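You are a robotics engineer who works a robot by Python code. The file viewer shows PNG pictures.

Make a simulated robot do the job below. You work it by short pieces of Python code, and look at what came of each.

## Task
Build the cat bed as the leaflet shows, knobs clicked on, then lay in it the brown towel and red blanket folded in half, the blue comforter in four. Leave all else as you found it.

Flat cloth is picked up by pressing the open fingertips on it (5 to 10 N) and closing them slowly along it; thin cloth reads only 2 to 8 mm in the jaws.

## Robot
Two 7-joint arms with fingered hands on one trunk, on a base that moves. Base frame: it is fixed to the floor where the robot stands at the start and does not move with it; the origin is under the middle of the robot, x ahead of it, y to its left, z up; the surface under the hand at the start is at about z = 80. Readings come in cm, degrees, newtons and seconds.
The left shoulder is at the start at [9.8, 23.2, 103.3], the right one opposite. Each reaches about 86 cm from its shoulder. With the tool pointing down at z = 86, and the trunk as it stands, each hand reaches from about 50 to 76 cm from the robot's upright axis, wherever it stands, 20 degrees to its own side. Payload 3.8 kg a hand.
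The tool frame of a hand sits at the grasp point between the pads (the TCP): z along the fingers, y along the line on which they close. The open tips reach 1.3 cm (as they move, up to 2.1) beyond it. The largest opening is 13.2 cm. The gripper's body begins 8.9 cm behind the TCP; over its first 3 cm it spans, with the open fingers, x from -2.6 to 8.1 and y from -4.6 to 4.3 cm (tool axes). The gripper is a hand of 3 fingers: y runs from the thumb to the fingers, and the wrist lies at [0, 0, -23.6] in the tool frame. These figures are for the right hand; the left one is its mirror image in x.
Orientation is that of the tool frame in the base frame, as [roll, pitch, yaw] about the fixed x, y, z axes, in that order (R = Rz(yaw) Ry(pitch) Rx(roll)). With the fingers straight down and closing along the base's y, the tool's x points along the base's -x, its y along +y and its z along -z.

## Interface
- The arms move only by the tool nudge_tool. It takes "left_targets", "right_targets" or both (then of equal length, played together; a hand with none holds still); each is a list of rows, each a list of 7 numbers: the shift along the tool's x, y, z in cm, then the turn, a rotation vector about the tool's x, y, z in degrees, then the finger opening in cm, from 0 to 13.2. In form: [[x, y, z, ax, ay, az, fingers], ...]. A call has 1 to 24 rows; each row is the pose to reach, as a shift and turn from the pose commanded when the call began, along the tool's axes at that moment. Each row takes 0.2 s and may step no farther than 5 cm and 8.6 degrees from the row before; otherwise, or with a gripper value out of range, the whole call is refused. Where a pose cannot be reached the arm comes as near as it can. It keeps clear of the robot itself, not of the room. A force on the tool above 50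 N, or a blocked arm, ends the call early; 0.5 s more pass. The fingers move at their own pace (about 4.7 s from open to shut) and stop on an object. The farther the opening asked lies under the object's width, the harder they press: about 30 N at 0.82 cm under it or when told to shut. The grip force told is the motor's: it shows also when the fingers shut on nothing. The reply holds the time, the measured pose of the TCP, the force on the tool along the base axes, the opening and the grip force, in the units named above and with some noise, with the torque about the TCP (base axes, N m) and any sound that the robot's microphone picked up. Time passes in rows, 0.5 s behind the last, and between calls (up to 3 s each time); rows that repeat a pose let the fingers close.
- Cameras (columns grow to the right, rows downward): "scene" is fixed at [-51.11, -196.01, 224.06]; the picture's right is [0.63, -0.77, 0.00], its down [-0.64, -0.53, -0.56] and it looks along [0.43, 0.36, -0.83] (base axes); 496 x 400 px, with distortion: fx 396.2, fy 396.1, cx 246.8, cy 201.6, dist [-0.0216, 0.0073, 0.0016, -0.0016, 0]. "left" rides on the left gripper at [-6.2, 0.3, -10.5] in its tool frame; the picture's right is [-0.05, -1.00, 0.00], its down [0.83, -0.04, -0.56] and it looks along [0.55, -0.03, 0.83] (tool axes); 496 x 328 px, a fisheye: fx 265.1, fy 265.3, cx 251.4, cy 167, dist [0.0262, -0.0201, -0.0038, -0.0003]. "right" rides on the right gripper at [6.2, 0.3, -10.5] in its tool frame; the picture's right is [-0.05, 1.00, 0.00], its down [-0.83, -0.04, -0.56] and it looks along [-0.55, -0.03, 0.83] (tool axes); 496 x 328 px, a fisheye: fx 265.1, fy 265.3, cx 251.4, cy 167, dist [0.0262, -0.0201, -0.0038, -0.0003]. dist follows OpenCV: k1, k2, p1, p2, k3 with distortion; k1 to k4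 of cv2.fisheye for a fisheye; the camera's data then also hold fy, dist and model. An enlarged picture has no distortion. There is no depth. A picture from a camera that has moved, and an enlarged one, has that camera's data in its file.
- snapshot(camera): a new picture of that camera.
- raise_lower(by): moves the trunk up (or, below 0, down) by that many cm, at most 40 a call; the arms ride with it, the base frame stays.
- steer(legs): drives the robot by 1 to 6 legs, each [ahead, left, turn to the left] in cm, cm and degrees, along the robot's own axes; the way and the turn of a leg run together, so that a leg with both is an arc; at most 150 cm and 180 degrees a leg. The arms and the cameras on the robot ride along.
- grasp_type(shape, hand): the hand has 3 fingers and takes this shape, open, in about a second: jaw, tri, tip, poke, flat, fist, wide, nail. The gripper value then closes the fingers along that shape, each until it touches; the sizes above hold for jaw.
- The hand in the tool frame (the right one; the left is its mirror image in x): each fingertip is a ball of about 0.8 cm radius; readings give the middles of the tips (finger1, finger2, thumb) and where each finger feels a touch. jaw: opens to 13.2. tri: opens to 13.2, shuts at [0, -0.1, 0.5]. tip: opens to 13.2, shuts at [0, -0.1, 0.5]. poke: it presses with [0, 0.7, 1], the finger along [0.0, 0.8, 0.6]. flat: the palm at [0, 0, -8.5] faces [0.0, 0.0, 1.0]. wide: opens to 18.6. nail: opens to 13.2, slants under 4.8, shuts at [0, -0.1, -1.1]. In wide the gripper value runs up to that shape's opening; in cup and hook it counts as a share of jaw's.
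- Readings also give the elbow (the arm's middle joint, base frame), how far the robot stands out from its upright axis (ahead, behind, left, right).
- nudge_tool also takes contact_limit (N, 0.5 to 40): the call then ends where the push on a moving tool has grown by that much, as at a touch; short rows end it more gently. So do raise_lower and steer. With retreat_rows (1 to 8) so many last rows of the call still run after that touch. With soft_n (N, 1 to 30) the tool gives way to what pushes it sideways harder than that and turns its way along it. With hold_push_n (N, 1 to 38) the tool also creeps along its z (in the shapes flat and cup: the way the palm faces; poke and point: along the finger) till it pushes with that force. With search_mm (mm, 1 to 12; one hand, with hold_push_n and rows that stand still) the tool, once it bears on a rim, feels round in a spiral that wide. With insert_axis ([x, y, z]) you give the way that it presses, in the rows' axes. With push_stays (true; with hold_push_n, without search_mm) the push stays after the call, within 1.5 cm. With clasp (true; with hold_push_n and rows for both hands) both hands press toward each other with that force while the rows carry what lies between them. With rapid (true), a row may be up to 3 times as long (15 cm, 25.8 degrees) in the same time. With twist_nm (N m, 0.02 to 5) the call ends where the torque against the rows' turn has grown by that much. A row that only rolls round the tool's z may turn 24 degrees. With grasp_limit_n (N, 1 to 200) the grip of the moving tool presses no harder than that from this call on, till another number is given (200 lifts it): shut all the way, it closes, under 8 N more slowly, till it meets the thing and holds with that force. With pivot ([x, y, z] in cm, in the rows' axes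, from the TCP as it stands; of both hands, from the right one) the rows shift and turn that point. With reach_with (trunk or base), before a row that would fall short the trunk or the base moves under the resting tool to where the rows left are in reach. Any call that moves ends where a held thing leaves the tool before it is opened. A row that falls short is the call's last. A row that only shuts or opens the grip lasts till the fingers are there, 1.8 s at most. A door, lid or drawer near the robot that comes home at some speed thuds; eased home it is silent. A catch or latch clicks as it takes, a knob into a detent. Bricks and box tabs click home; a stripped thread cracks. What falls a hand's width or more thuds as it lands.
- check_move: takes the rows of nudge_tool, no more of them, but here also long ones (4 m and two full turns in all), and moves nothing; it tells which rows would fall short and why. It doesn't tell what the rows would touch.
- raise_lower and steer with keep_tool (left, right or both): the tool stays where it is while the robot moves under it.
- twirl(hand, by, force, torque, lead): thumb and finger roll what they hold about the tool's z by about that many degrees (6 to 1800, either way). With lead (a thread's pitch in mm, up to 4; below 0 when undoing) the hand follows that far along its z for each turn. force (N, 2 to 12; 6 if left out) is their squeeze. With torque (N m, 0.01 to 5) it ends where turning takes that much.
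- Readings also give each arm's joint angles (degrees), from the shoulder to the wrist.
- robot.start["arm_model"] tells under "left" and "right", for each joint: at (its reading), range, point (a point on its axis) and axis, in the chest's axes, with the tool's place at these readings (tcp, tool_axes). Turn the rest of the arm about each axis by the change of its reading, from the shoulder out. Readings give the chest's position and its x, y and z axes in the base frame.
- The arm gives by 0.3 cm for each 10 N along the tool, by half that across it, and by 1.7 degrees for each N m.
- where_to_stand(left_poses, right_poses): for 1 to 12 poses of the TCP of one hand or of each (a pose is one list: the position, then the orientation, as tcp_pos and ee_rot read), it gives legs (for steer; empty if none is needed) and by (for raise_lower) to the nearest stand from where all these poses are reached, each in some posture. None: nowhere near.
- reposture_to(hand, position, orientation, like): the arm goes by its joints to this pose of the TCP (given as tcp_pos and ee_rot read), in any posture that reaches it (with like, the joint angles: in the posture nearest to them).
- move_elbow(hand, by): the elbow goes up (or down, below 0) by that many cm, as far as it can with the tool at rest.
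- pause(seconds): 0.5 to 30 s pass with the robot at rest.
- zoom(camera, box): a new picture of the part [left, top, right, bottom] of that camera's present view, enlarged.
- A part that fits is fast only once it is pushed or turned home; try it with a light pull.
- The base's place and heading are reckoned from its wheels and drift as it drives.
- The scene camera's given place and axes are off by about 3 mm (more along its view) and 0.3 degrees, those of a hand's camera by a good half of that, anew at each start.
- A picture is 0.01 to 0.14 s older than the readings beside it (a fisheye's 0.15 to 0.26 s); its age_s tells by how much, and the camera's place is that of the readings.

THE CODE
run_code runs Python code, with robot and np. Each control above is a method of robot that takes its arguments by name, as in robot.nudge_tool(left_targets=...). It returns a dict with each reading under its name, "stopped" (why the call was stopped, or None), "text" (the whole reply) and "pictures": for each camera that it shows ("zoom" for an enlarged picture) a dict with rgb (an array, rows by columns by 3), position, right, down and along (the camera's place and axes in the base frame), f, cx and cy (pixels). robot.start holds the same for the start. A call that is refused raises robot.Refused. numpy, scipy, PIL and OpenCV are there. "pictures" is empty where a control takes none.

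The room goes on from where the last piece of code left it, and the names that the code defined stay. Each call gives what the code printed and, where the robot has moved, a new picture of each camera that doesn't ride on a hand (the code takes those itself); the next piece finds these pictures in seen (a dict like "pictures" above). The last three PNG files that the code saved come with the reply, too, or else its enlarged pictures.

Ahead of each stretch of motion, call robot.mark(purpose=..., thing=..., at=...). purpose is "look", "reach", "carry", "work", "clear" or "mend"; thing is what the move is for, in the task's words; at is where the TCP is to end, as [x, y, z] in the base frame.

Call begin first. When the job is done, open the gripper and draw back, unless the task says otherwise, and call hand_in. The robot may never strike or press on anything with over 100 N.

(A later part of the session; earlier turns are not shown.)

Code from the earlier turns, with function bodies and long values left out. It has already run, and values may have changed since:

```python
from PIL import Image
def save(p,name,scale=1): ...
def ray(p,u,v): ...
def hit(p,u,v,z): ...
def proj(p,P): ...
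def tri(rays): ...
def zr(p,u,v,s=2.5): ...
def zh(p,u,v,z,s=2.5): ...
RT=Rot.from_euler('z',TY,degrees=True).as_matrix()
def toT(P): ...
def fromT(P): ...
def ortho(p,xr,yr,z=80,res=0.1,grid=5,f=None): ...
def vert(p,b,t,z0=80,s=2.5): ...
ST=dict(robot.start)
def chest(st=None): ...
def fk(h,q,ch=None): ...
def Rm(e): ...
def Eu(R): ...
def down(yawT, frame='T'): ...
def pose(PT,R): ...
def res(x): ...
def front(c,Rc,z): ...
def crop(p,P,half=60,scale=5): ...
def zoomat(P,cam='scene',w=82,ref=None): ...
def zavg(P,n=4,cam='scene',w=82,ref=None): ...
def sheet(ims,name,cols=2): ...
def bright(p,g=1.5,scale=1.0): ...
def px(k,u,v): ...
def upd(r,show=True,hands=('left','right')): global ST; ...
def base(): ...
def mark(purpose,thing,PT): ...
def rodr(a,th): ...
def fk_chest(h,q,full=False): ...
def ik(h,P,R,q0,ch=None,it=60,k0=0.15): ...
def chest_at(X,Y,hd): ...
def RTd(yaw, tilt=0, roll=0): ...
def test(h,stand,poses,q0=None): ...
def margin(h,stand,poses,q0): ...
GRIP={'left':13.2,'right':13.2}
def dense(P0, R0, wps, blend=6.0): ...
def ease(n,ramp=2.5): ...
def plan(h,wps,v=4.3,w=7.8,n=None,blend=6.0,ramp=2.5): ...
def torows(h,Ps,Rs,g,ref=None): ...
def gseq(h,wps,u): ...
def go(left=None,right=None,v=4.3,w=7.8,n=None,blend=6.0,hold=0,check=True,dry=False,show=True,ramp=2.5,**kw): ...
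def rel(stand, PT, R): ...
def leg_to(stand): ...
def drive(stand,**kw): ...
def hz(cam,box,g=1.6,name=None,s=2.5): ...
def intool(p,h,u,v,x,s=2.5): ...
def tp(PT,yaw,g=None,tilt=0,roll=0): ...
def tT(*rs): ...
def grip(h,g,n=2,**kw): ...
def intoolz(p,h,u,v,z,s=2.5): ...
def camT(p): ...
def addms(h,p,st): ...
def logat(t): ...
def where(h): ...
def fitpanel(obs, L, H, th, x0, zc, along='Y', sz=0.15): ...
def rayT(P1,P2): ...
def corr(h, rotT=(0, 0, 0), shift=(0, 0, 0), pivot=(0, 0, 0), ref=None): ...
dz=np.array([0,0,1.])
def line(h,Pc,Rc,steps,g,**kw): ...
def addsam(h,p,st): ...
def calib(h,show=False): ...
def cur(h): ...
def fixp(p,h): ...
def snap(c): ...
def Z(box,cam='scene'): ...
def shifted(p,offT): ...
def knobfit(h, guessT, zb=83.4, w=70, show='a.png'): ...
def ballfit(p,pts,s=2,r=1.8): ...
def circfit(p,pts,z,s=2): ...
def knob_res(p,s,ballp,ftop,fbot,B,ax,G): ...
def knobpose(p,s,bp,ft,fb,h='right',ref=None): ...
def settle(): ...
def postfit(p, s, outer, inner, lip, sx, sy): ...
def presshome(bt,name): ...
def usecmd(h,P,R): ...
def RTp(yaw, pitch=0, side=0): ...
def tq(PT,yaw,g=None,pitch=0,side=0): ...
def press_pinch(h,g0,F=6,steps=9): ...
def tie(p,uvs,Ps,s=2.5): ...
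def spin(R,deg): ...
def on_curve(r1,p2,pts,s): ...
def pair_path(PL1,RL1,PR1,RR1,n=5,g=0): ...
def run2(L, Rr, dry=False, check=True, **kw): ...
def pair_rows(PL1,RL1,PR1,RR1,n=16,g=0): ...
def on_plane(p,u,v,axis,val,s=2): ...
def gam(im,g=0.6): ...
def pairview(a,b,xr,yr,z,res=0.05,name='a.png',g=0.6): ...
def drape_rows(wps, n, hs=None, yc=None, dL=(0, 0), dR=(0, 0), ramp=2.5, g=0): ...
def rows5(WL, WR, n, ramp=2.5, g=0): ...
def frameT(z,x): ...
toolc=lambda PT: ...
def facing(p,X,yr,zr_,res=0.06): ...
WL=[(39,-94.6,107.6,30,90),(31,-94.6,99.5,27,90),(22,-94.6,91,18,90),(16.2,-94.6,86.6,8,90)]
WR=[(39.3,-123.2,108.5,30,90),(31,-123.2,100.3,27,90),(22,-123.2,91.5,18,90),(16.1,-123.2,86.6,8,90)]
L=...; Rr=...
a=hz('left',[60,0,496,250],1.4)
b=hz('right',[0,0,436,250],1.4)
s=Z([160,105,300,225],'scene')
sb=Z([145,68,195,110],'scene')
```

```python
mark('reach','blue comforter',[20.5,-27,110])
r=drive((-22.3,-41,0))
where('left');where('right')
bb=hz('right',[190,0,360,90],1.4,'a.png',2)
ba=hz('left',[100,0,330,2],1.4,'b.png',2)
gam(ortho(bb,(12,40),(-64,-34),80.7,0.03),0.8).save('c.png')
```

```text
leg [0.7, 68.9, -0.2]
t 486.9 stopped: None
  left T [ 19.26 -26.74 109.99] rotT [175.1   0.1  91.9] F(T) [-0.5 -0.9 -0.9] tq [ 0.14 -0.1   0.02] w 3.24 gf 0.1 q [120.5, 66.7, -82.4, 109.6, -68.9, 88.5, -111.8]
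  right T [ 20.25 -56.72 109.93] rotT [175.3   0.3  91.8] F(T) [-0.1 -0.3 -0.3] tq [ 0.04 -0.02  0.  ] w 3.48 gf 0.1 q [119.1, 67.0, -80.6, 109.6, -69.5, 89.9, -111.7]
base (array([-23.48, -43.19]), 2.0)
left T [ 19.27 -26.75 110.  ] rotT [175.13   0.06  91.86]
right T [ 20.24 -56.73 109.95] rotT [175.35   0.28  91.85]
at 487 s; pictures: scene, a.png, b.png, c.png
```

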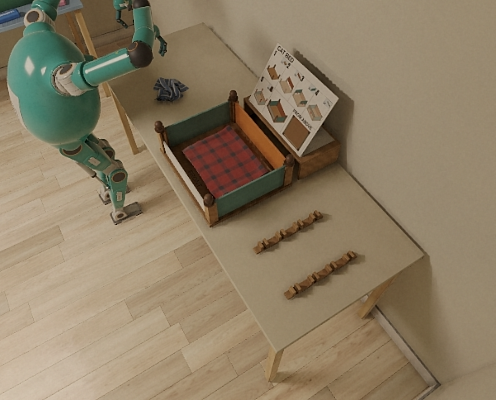

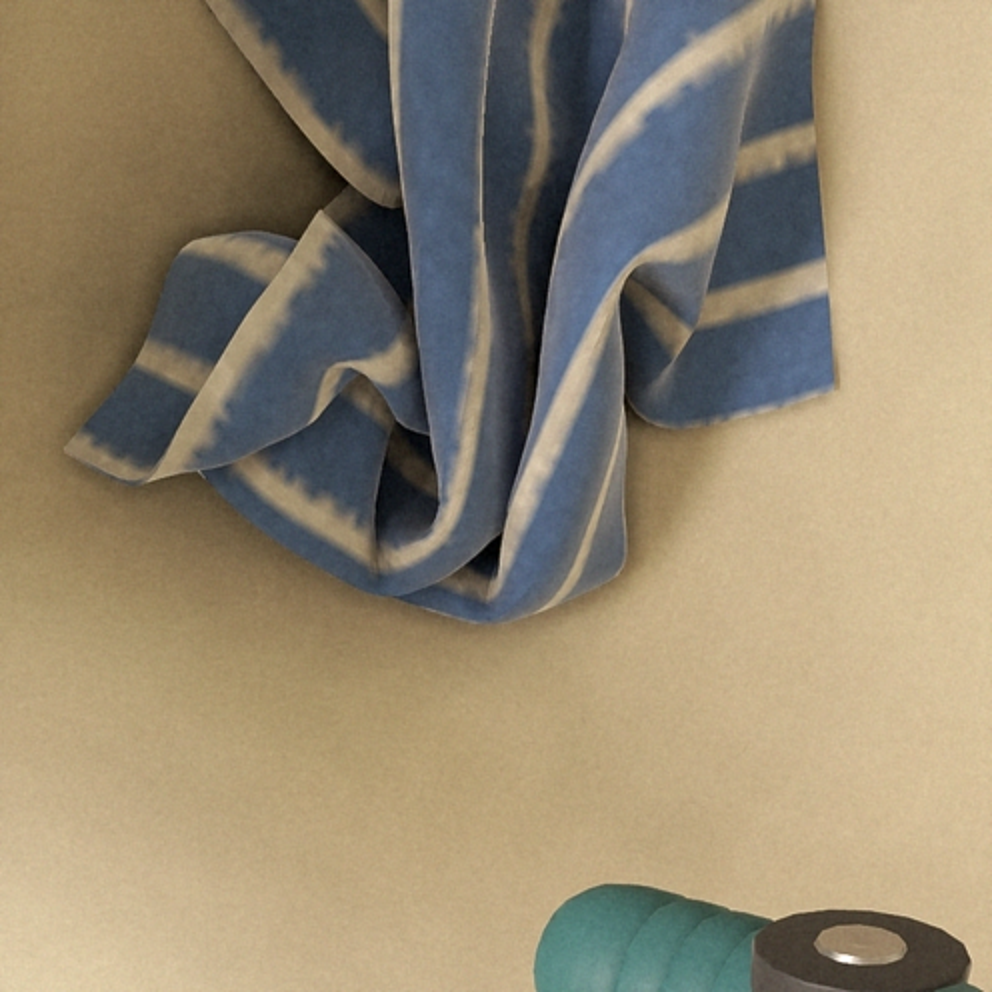

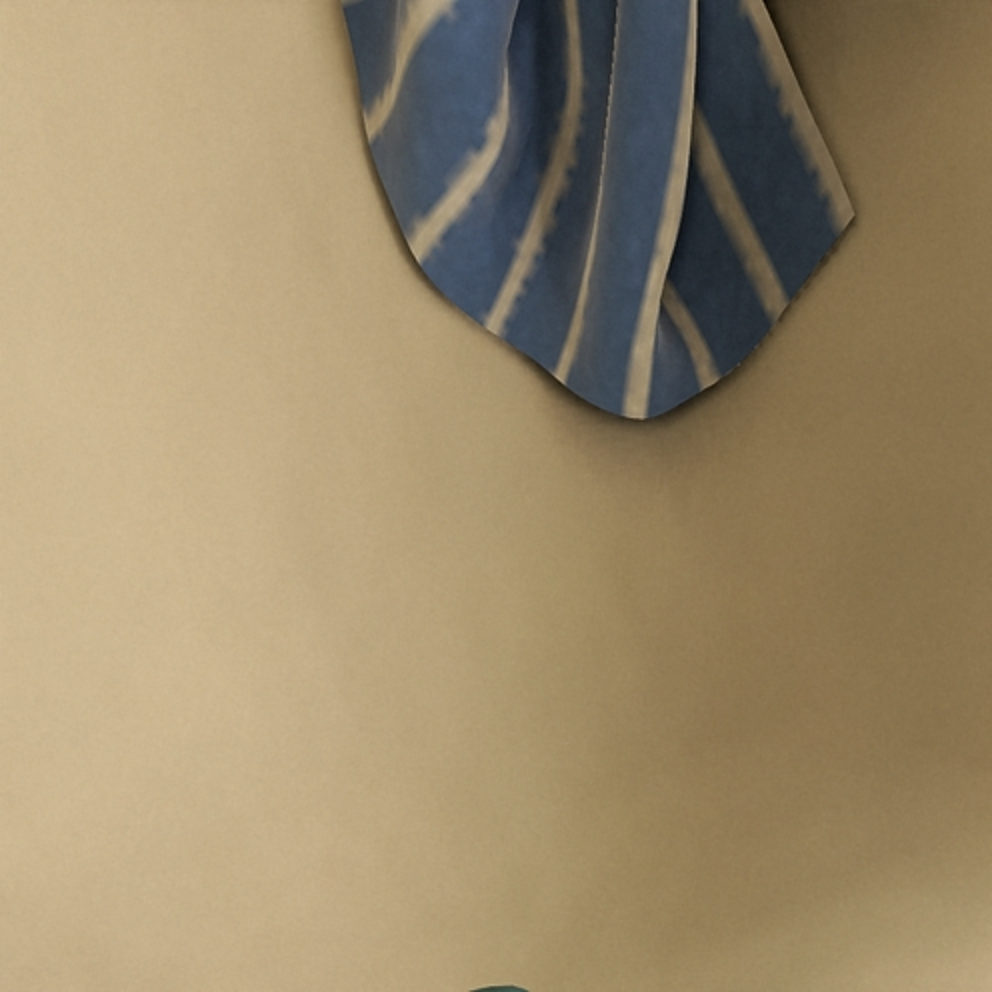

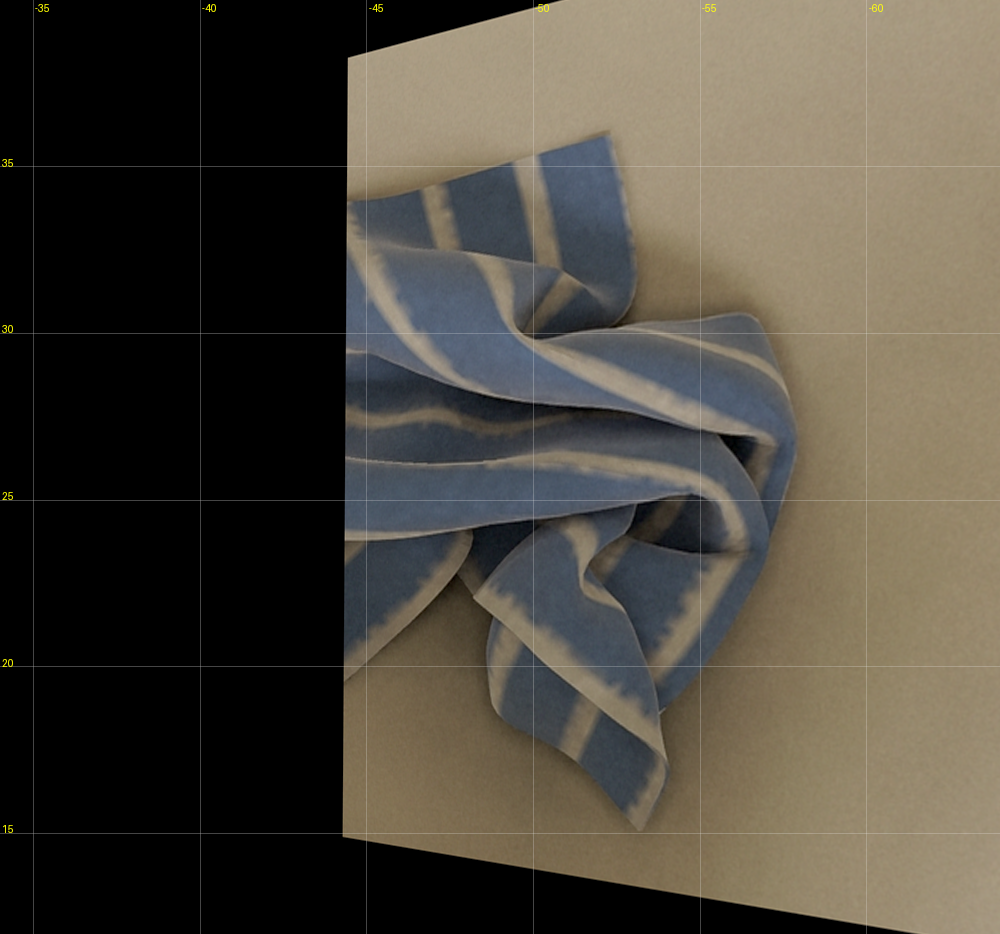

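```python
gam(ortho(ba,(12,40),(-50,-28),80.7,0.03),0.8).save('a.png')
print('P1',toT(zh(ba,854,215,80.6,2)),'edge',toT(zh(ba,765,0,80.6,2)),'hem',toT(zh(ba,742,365,80.6,2)))
print('P2',toT(zh(bb,836,388,80.6,2)),'edge',toT(zh(bb,700,422,80.6,2)),'hem',toT(zh(bb,816,130,80.6,2)))
sb=Z([145,68,195,110],'scene'); bright(sb,1.6,2).save('c.png')
```

```text
P1 [ 17.64 -42.93  80.6 ] edge [ 20.96 -46.98  80.6 ] hem [ 20.65 -39.26  80.6 ]
P2 [ 36.07 -52.26  80.6 ] edge [ 32.38 -52.97  80.6 ] hem [ 34.47 -46.78  80.6 ]
at 487 s; pictures: a.png, c.png
```

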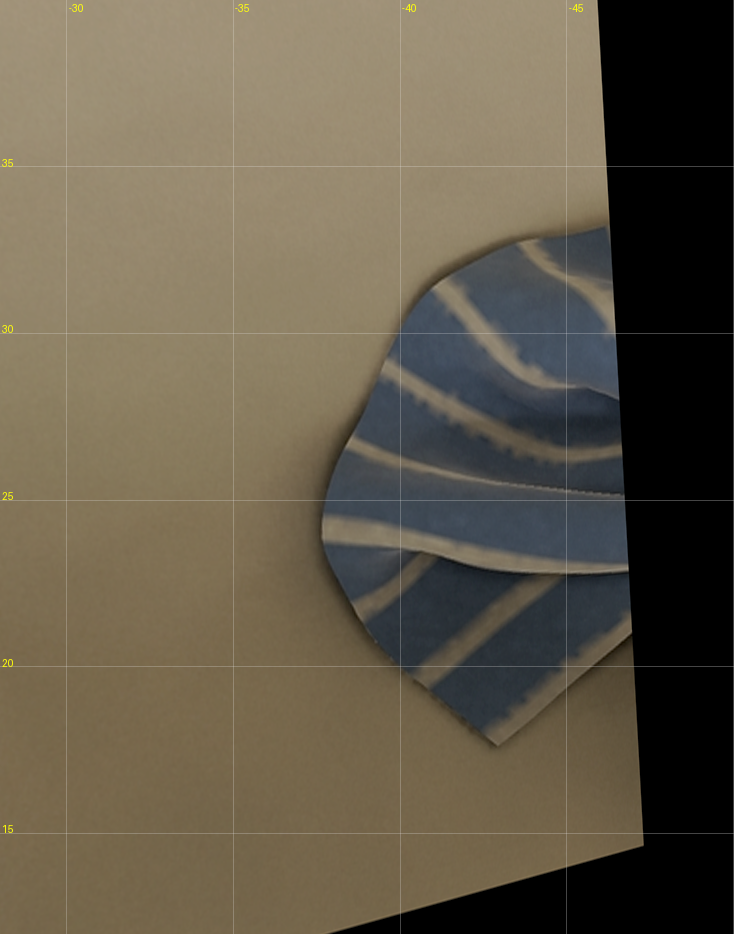

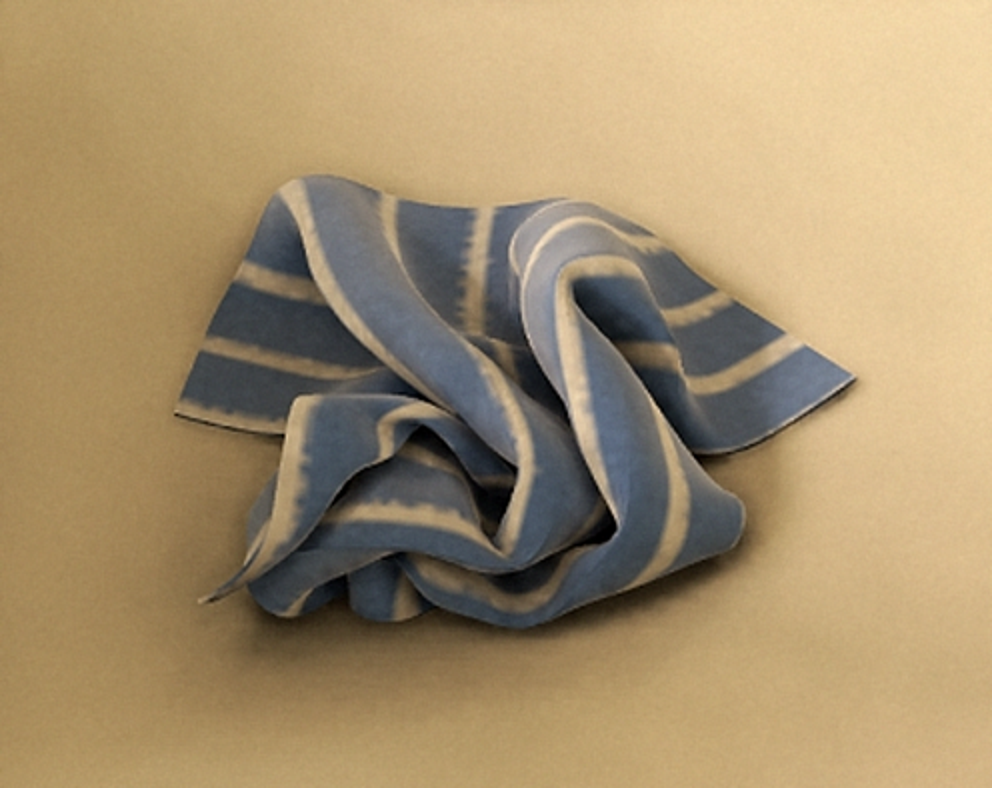

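```python
stand=(-23.48,-43.19,2.0)
PL=np.array([20.6,-43.5]); PR=np.array([33.4,-51.3])
test('left',stand,[('mid',[20,-35,100],RTp(160,0)),('hov',[*PL,88],RTp(225,0)),('at',[*PL,81.7],RTp(225,0))])
test('right',stand,[('hov',[*PR,88],RTp(104,0)),('at',[*PR,81.7],RTp(104,0))])
mark('reach','blue comforter corners',[*PL,81.7])
L,Rr=rows5([(19.5,-36,101,2,165),(*PL,88.5,0,225)],[(28,-55,101,2,98),(*PR,88.5,0,104)],22,g=2.8)
r=run2(L,Rr)
a=hz('left',[130,20,370,260],1.4,'b.png',2); b=hz('right',[130,20,370,260],1.4,'c.png',2)
A=gam(ortho(a,(13,27),(-51,-37),80.55,0.025),0.8); Bm=gam(ortho(b,(26,40),(-58,-44),80.55,0.025),0.8)
im=Image.new('RGB',(A.width*2+4,A.height)); im.paste(A,(0,0)); im.paste(Bm,(A.width+4,0)); im.save('a.png')
```

```text
mid        err 0.00 [119.  50. -93. 104. -71.  76. -38.] elbow [  8.  -8. 130.]
  hov        err 0.00 [ 115.   30. -104.   92.  -75.   62.   32.] elbow [ 12. -18. 125.]
  at         err 0.00 [ 109.   26. -107.   89.  -80.   57.   33.] elbow [ 13. -19. 121.]
  hov        err 0.00 [ 100.   39.  -89.   71.  -82.   76. -141.] elbow [ 14. -73. 118.]
  at         err 0.00 [  94.   35.  -91.   67.  -85.   71. -142.] elbow [ 14. -72. 115.]
hands apart 15.0..29.7 rows 22
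left max step 1.6 cm 7.7 deg
right max step 1.5 cm 0.7 deg
t 491.6 stopped: None
  left T [ 20.62 -43.47  88.43] rotT [-179.8    0.1 -135.1] F(T) [-0.6 -0.8 -0.8] tq [ 0.14 -0.1   0.01] w 2.9 gf 0.0 q [114.8, 29.9, -103.7, 91.9, -74.9, 62.4, 32.3]
  right T [ 33.41 -51.2   88.49] rotT [-179.9   -0.2  104.1] F(T) [-0.2 -0.4 -0.1] tq [ 0.06 -0.02  0.  ] w 2.66 gf 0.0 q [99.2, 39.2, -88.0, 70.6, -82.2, 76.7, -141.2]
   * left joints allow a turn about the tool's z of : [200.0, -180.0]
   * right joints allow a turn about the tool's z of : [320.0, -30.0]
at 492 s; pictures: scene, b.png, c.png, a.png
```

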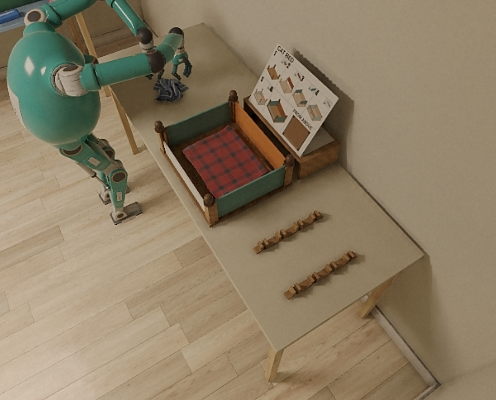

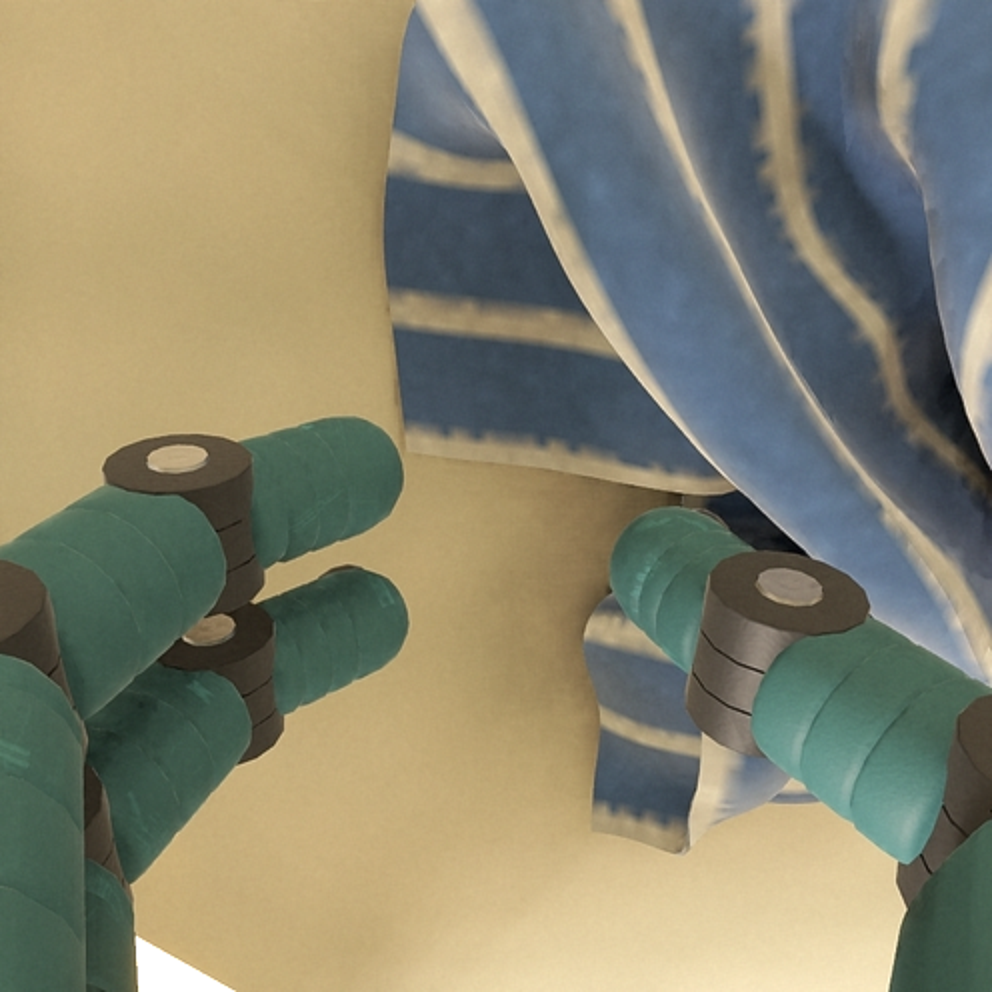

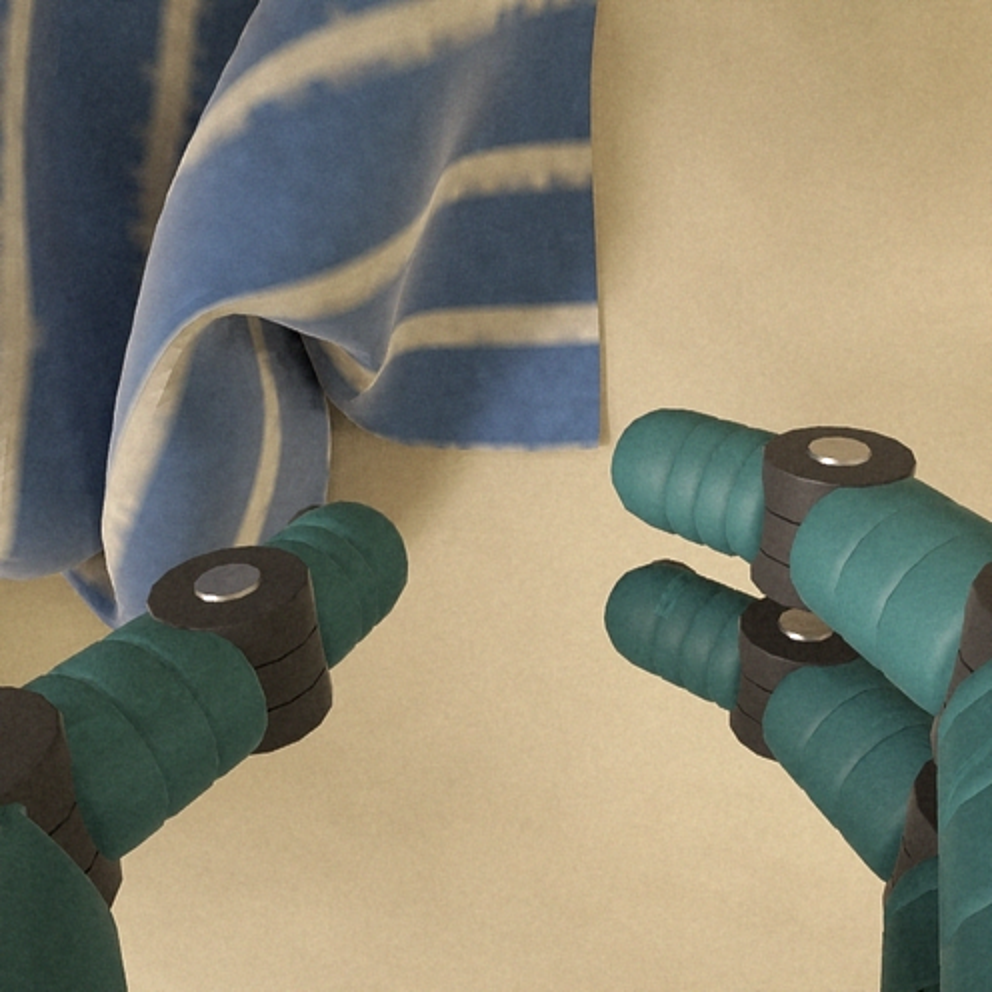

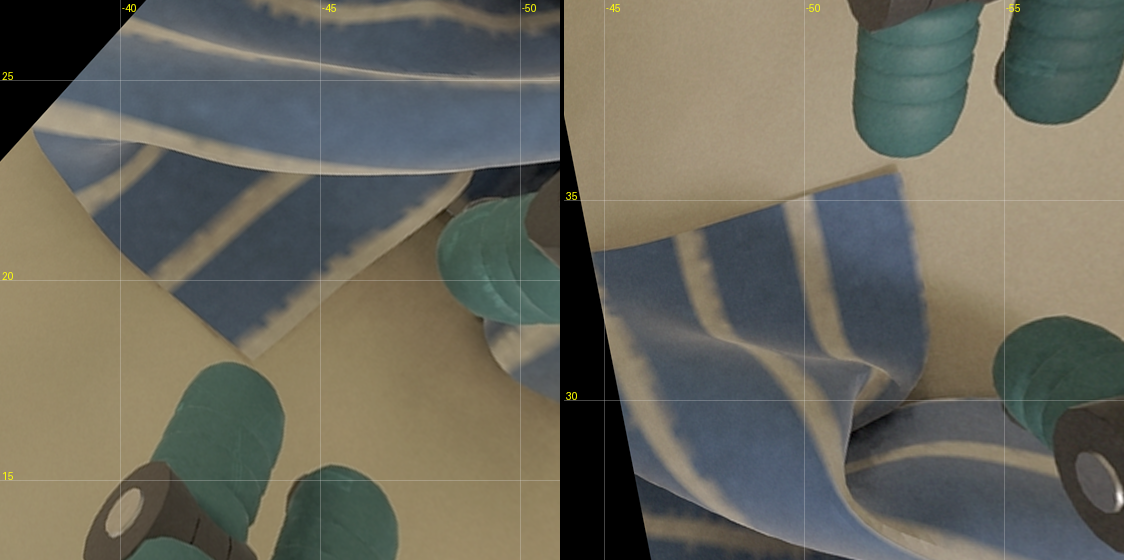

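```python
PL=np.array([18.05,-43.3])+1.45*np.array([0.656,0.755])+2.4*np.array([0.755,-0.656]); PR=np.array([33.15,-51.5]); print(PL)
L,Rr=rows5([(*PL,84.5,0,229),(*PL,82.4,0,229)],[(*PR,84.5,0,104),(*PR,82.4,0,104)],7,g=2.5)
r=run2(L,Rr)
def touch2(hs,g,steps=(0.25,0.5,0.75,1.0,1.2),lim=3):
    args={}
    for h in hs:
        P,R=cur(h); args[h+'_targets']=torows(h,[P-s_*dz for s_ in steps],[R]*len(steps),g)
    return upd(robot.nudge_tool(**args,contact_limit=lim),True,tuple(hs))
r=touch2(['left','right'],2.5)
a=hz('left',[150,50,350,250],1.4,'a.png',2); b=hz('right',[150,50,350,250],1.4,'b.png',2)
```

```text
[ 20.81 -43.78]
hands apart 14.6..14.9 rows 7
left max step 1.3 cm 1.4 deg
right max step 1.3 cm 0.1 deg
t 493.4 stopped: None
  left T [ 20.81 -43.77  82.46] rotT [ 179.7    0.  -130.9] F(T) [-0.5 -0.7 -0.6] tq [ 0.12 -0.09  0.01] w 2.47 gf 0.1 q [109.3, 25.3, -106.6, 87.2, -78.4, 58.6, 36.5]
  right T [ 33.17 -51.56  82.48] rotT [179.7   0.3 104.1] F(T) [-0.1 -0.3  0.1] tq [ 0.04 -0.02  0.  ] w 2.47 gf 0.0 q [94.1, 36.7, -89.9, 68.7, -86.0, 71.6, -141.1]
   * left joints allow a turn about the tool's z of : [210.0, -170.0]
   * right joints allow a turn about the tool's z of : [330.0, -30.0]
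t 494.8 stopped: stopped in row 5 (left hand): the force on the tool changed by as much as was asked; the commanded pose now lies on the row's line, as far along as the tool got
  left T [ 20.75 -43.75  81.86] rotT [ 179.6    0.  -130.9] F(T) [-0.1 -0.8  0. ] tq [ 0.17 -0.05  0.  ] w 2.54 gf 0.0 q [108.8, 24.9, -106.9, 86.8, -78.9, 58.3, 36.5]
  right T [ 33.16 -51.54  81.73] rotT [179.7   0.3 104.1] F(T) [-0.1 -0.6  0.6] tq [ 0.08 -0.02  0.  ] w 2.5 gf 0.0 q [93.5, 36.2, -90.0, 68.0, -86.3, 71.0, -141.3]
   * left joints allow a turn about the tool's z of : [210.0, -140.0]
   * right joints allow a turn about the tool's z of : [310.0, -30.0]
   * stopped in row 5 (left hand) : the force on the tool changed by as much as was asked; the commanded pose now lies on the row's line, as far along as the tool got
at 495 s; pictures: scene, a.png, b.png
```

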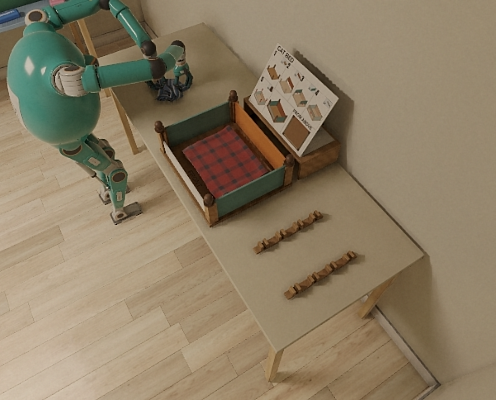

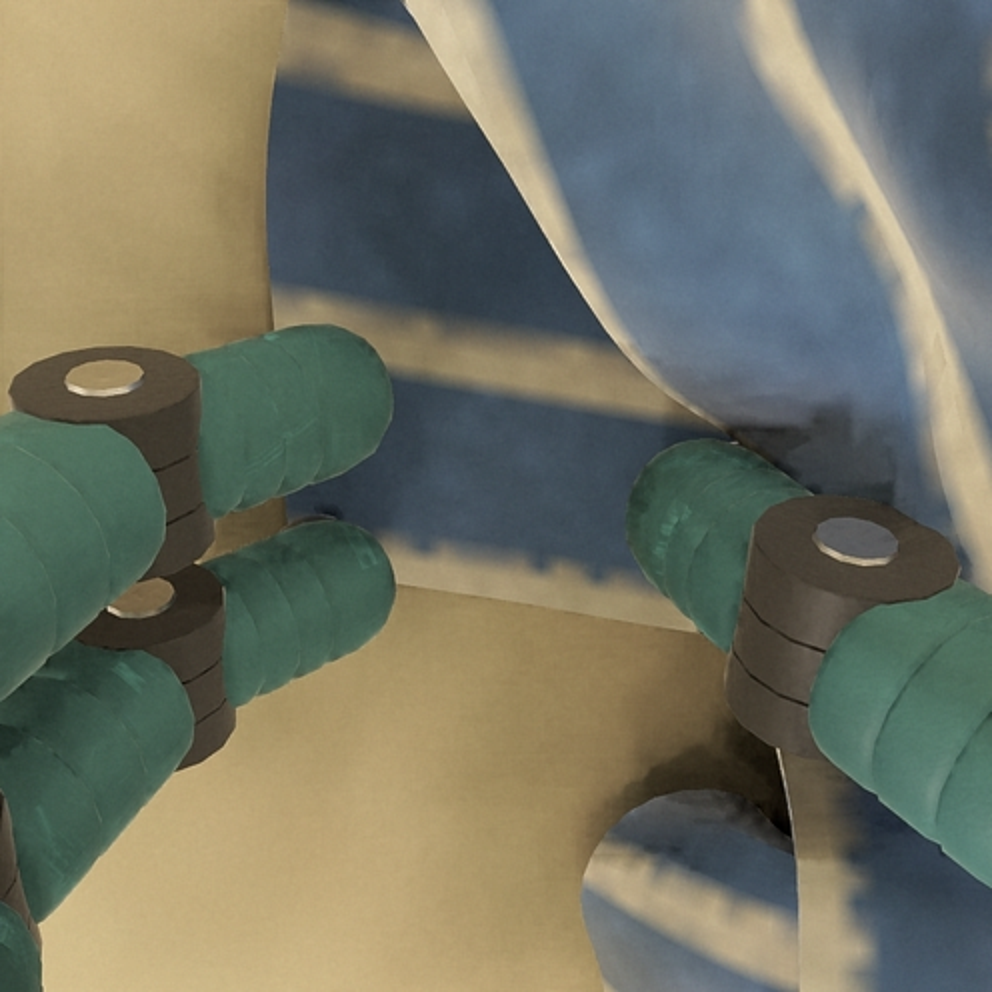

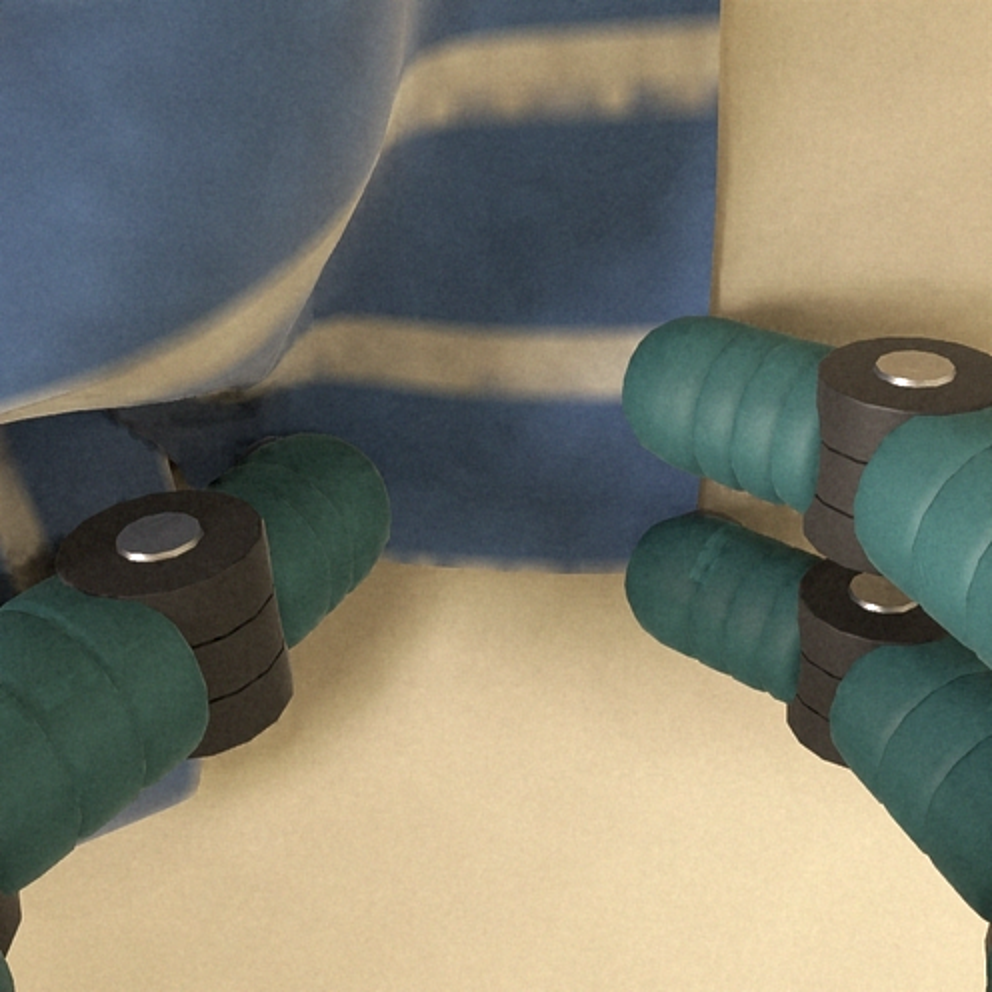

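```python
def press2(hs,g0,F=6,steps=7):
    gs=[g0]*4+list(np.linspace(g0,1.3,steps)[1:])+[0,0]
    r=upd(robot.nudge_tool(**{h+'_targets':[[0,0,0,0,0,0,float(g)] for g in gs] for h in hs},hold_push_n=F),True,tuple(hs))
    for h in hs: GRIP[h]=0; print(ST[h+'_fingertips'])
    return r
r=press2(['left','right'],2.5,6,5)
a=hz('left',[150,50,350,250],1.4,'a.png',2); b=hz('right',[150,50,350,250],1.4,'b.png',2)
```

```text
t 499.4 stopped: None
  left T [ 20.76 -43.82  81.55] rotT [ 179.7    0.  -130.9] F(T) [-0.9 -0.   5.1] tq [ 0.16 -0.07  0.02] w 0.62 gf 30.4 q [108.4, 24.6, -106.9, 86.5, -79.2, 58.1, 36.6]
  right T [ 33.26 -51.55  81.37] rotT [179.6   0.3 104.1] F(T) [ 1.  -0.5  5.5] tq [ 0.09 -0.03  0.  ] w 0.55 gf 30.4 q [93.1, 35.9, -90.0, 67.4, -86.6, 70.7, -141.6]
   * left_mean force : [-0.61, 0.18, 5.65]
   * right_mean force : [-0.09, -0.71, 5.42]
   * left joints allow a turn about the tool's z of : [210.0, -140.0]
   * right joints allow a turn about the tool's z of : [310.0, -30.0]
[[-1.19, 0.61, 0.34], [1.18, 0.5, 0.34], [-0.03, -0.47, 0.1]]
[[1.22, 0.5, 0.32], [-1.21, 0.54, 0.31], [-0.07, -0.61, 0.11]]
at 499 s; pictures: scene, a.png, b.png
```

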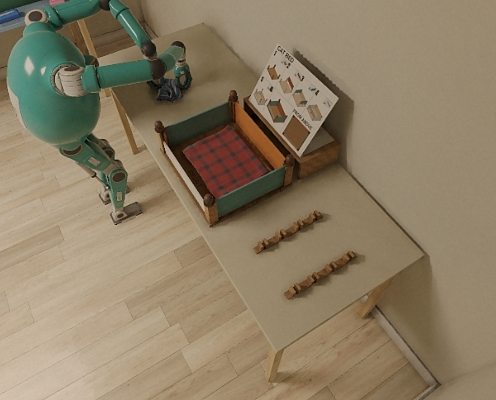

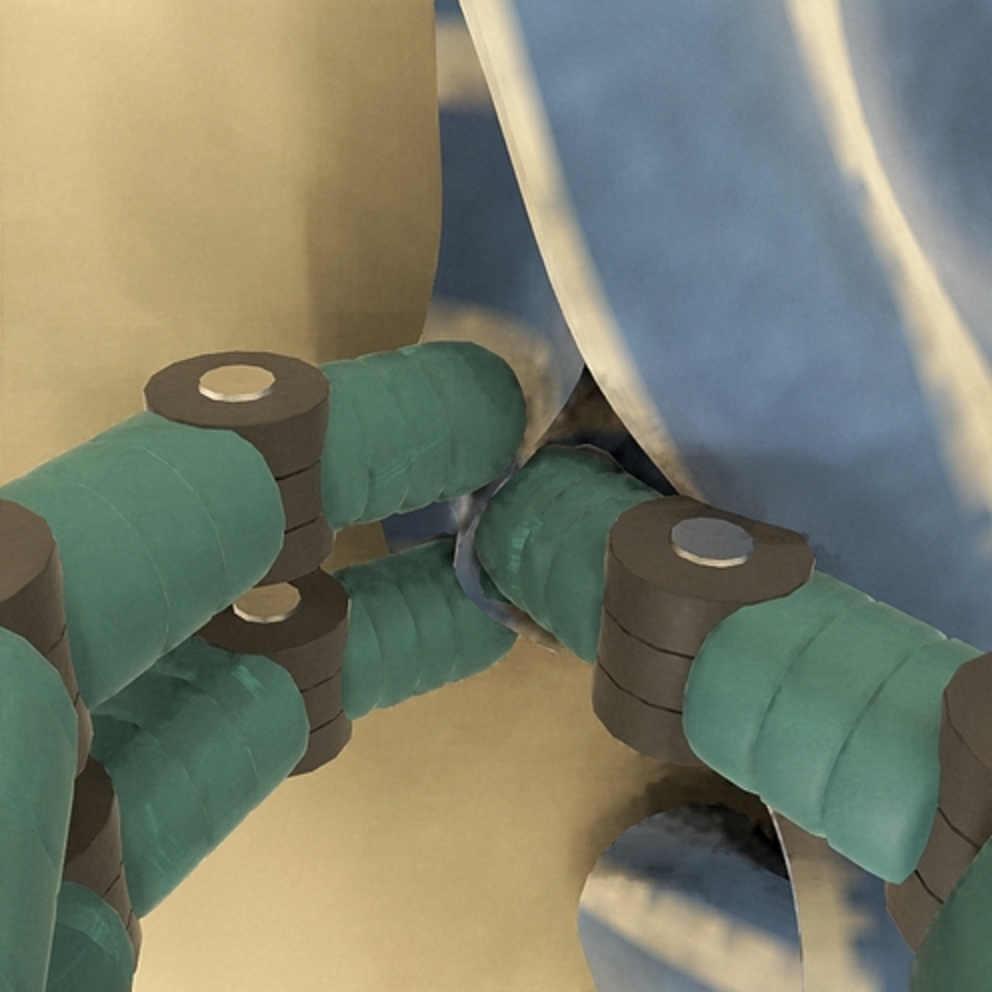

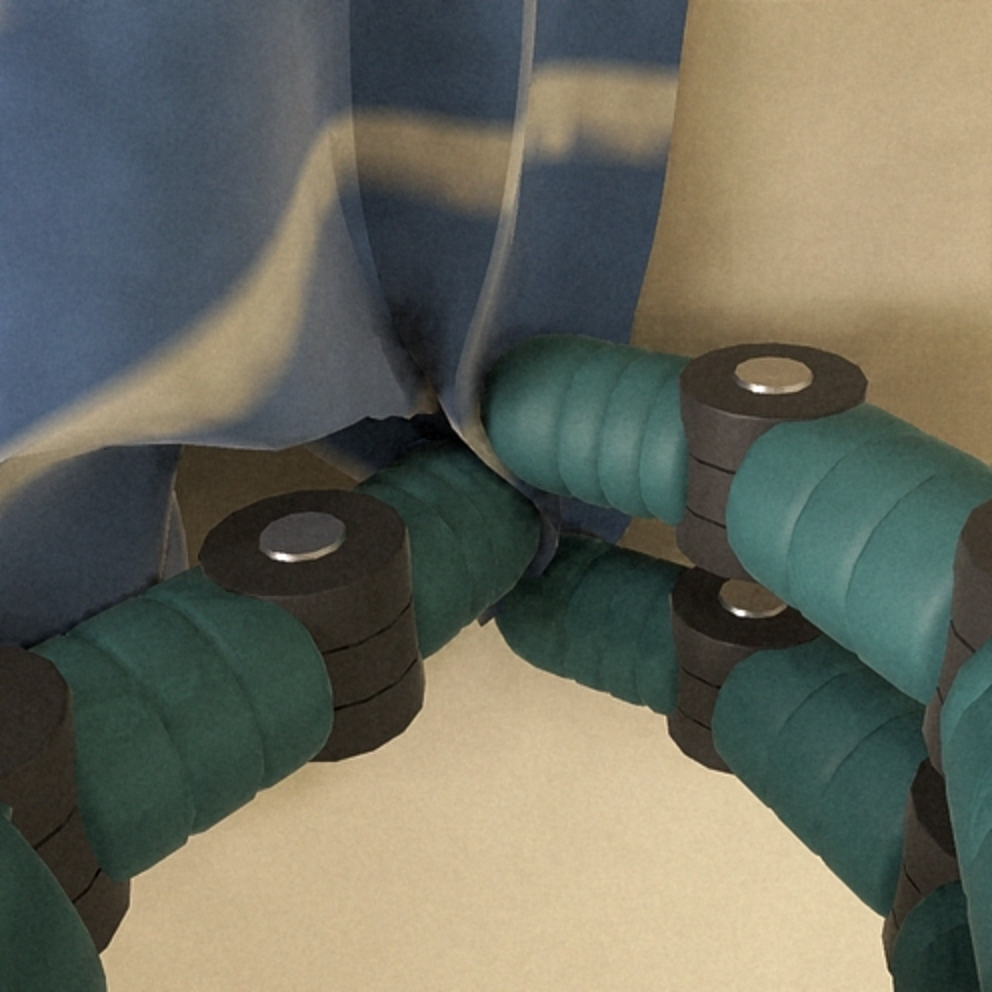

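```python
th=np.radians(120); uu=np.array([np.cos(th),np.sin(th)]); ff=np.array([np.sin(th),-np.cos(th)]); C0=np.array([32,-44.])
def vrows(h,pts):
    P0,R0=cur(h); y0=Eu(RT.T@R0)[2]; out=[]
    y0=y0+360*round((pts[0][3]-y0)/360)
    for x,y,z,yaw in pts: out.append([float(v) for v in np.r_[R0.T@(fromT([x,y,z])-P0),0,0,-(yaw-y0),0]])
    return out
def chk(Lp,Rp):
    c=robot.check_move(left_targets=vrows('left',Lp),right_targets=vrows('right',Rp)); print(c['text'].split('\n')[0][:600]); 
    for l in c['text'].split('\n')[1:]:
        if 'short' in l: print(l[:600])
l1=C0+12.5*uu; r1=C0-12.5*uu
for sep in (10.5,):
    l2=C0+11.7*uu-1.7*ff; r2=l2-sep*ff
    chk([(22,-42,90,215),(*l1,112,120),(*(l1-16*ff),95,120),(*l1,82,120),(*l1,95,120),(*(l1),95,170),(*l2,92,210),(*l2,82,210)],
        [(34,-52,90,106),(*r1,112,120),(*(r1-16*ff),95,120),(*r1,82,120),(*r1,95,120),(25,-52,95,-20),(*r2,92,-150),(*r2,82,-150)])
test('right',stand,[('r1',[*r1,112],RTp(120,0)),('fold',[*(r1-16*ff),95],RTp(120,0)),('r1',[*r1,82],RTp(120,0)),('mid',[25,-52,95],RTp(20,0)),('mid',[25,-52,95],RTp(-70,0)),('r2',[*r2,82],RTp(-150,0))])
test('left',stand,[('l1',[*l1,112],RTp(170,0)),('l1',[*l1,112],RTp(120,0)),('fold',[*(l1-16*ff),95],RTp(120,0)),('l1',[*l1,82],RTp(120,0)),('l2',[*l2,82],RTp(210,0))])
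```

```text
right hand would fall short: row 2 (row 2: joint 7 at its end (1 is at the shoulder); short by 1.4 cm and 1.0 degrees; the last pose is in reach with the trunk moved by -20.0 cm; with reach_with the robot looks for a place from which the rows are in reach)
  r1         err 1.53 [ 118.   37.  -81.   42.  -76.  102. -172.] elbow [ 13. -68. 129.]
  fold       err 0.00 [  97.   68.  -81.  105.  -83.   82. -151.] elbow [  7. -87. 122.]
  r1         err 0.00 [  91.   32.  -82.   50.  -88.   76. -172.] elbow [ 14. -70. 113.]
  mid        err 0.00 [101.  51. -80.  97. -84.  84. -41.] elbow [ 12. -79. 121.]
  mid        err 0.00 [103.  51. -83.  97. -82.  82.  49.] elbow [ 12. -79. 122.]
  r2         err 0.00 [ 95.  30. -88. 100. -98.  74. 153.] elbow [ 14. -69. 114.]
  l1         err 0.00 [131.  49. -97.  83. -58.  88. -46.] elbow [  6. -10. 135.]
  l1         err 0.00 [131.  49. -97.  83. -57.  87. -96.] elbow [  6. -10. 135.]
  fold       err 0.00 [ 127.   40. -104.  115.  -71.   60.  -60.] elbow [  9. -15. 133.]
  l1         err 0.00 [ 108.   38. -111.   87.  -76.   56.  -87.] elbow [ 12. -12. 122.]
  l2         err 0.00 [ 112.   35. -117.   89.  -72.   51.    4.] elbow [ 12. -15. 124.]
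at 499 s; pictures: scene
```

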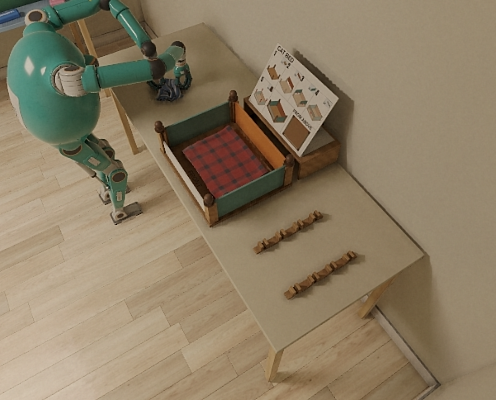

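```python
TH=115; th=np.radians(TH); uu=np.array([np.cos(th),np.sin(th)]); ff=np.array([np.sin(th),-np.cos(th)]); C0=np.array([30.5,-49.])
l1=C0+12.3*uu; r1=C0-12.3*uu
mark('carry','blue comforter (lift and spread)',[*l1,113])
L,Rr=rows5([(21,-43.3,88,0,220),(23,-40.5,101,0,165),(*l1,113,0,TH)],[(33.5,-52,88,0,105),(34.8,-56.5,101,0,110),(*r1,113,0,TH)],22)
r=run2(L,Rr)
a=hz('left',[100,0,400,130],1.4,'a.png',2); b=hz('right',[100,0,400,130],1.4,'b.png',2)
s=Z([120,20,220,115],'scene'); bright(s,1.4,2).save('c.png')
```

```text
hands apart 14.7..24.6 rows 22
left max step 2.1 cm 7.1 deg
right max step 2.2 cm 0.6 deg
t 504.2 stopped: None
  left T [ 25.3  -37.7  112.77] rotT [-179.7    0.1  115.2] F(T) [-0.4 -0.9 -1.2] tq [ 0.14 -0.06  0.02] w 0.46 gf 29.5 q [122.8, 42.1, -80.1, 78.2, -66.3, 96.4, -93.1]
  right T [ 35.75 -60.16 112.78] rotT [-179.8   -0.2  114.6] F(T) [ 0.  -0.3 -0.3] tq [ 0.05  0.01 -0.01] w 0.53 gf 30.0 q [116.7, 49.2, -80.4, 57.5, -73.8, 102.2, -167.9]
   * left joints allow a turn about the tool's z of : [80.0, -300.0]
   * right joints allow a turn about the tool's z of : [350.0, 0.0]
at 505 s; pictures: scene, a.png, b.png, c.png
```

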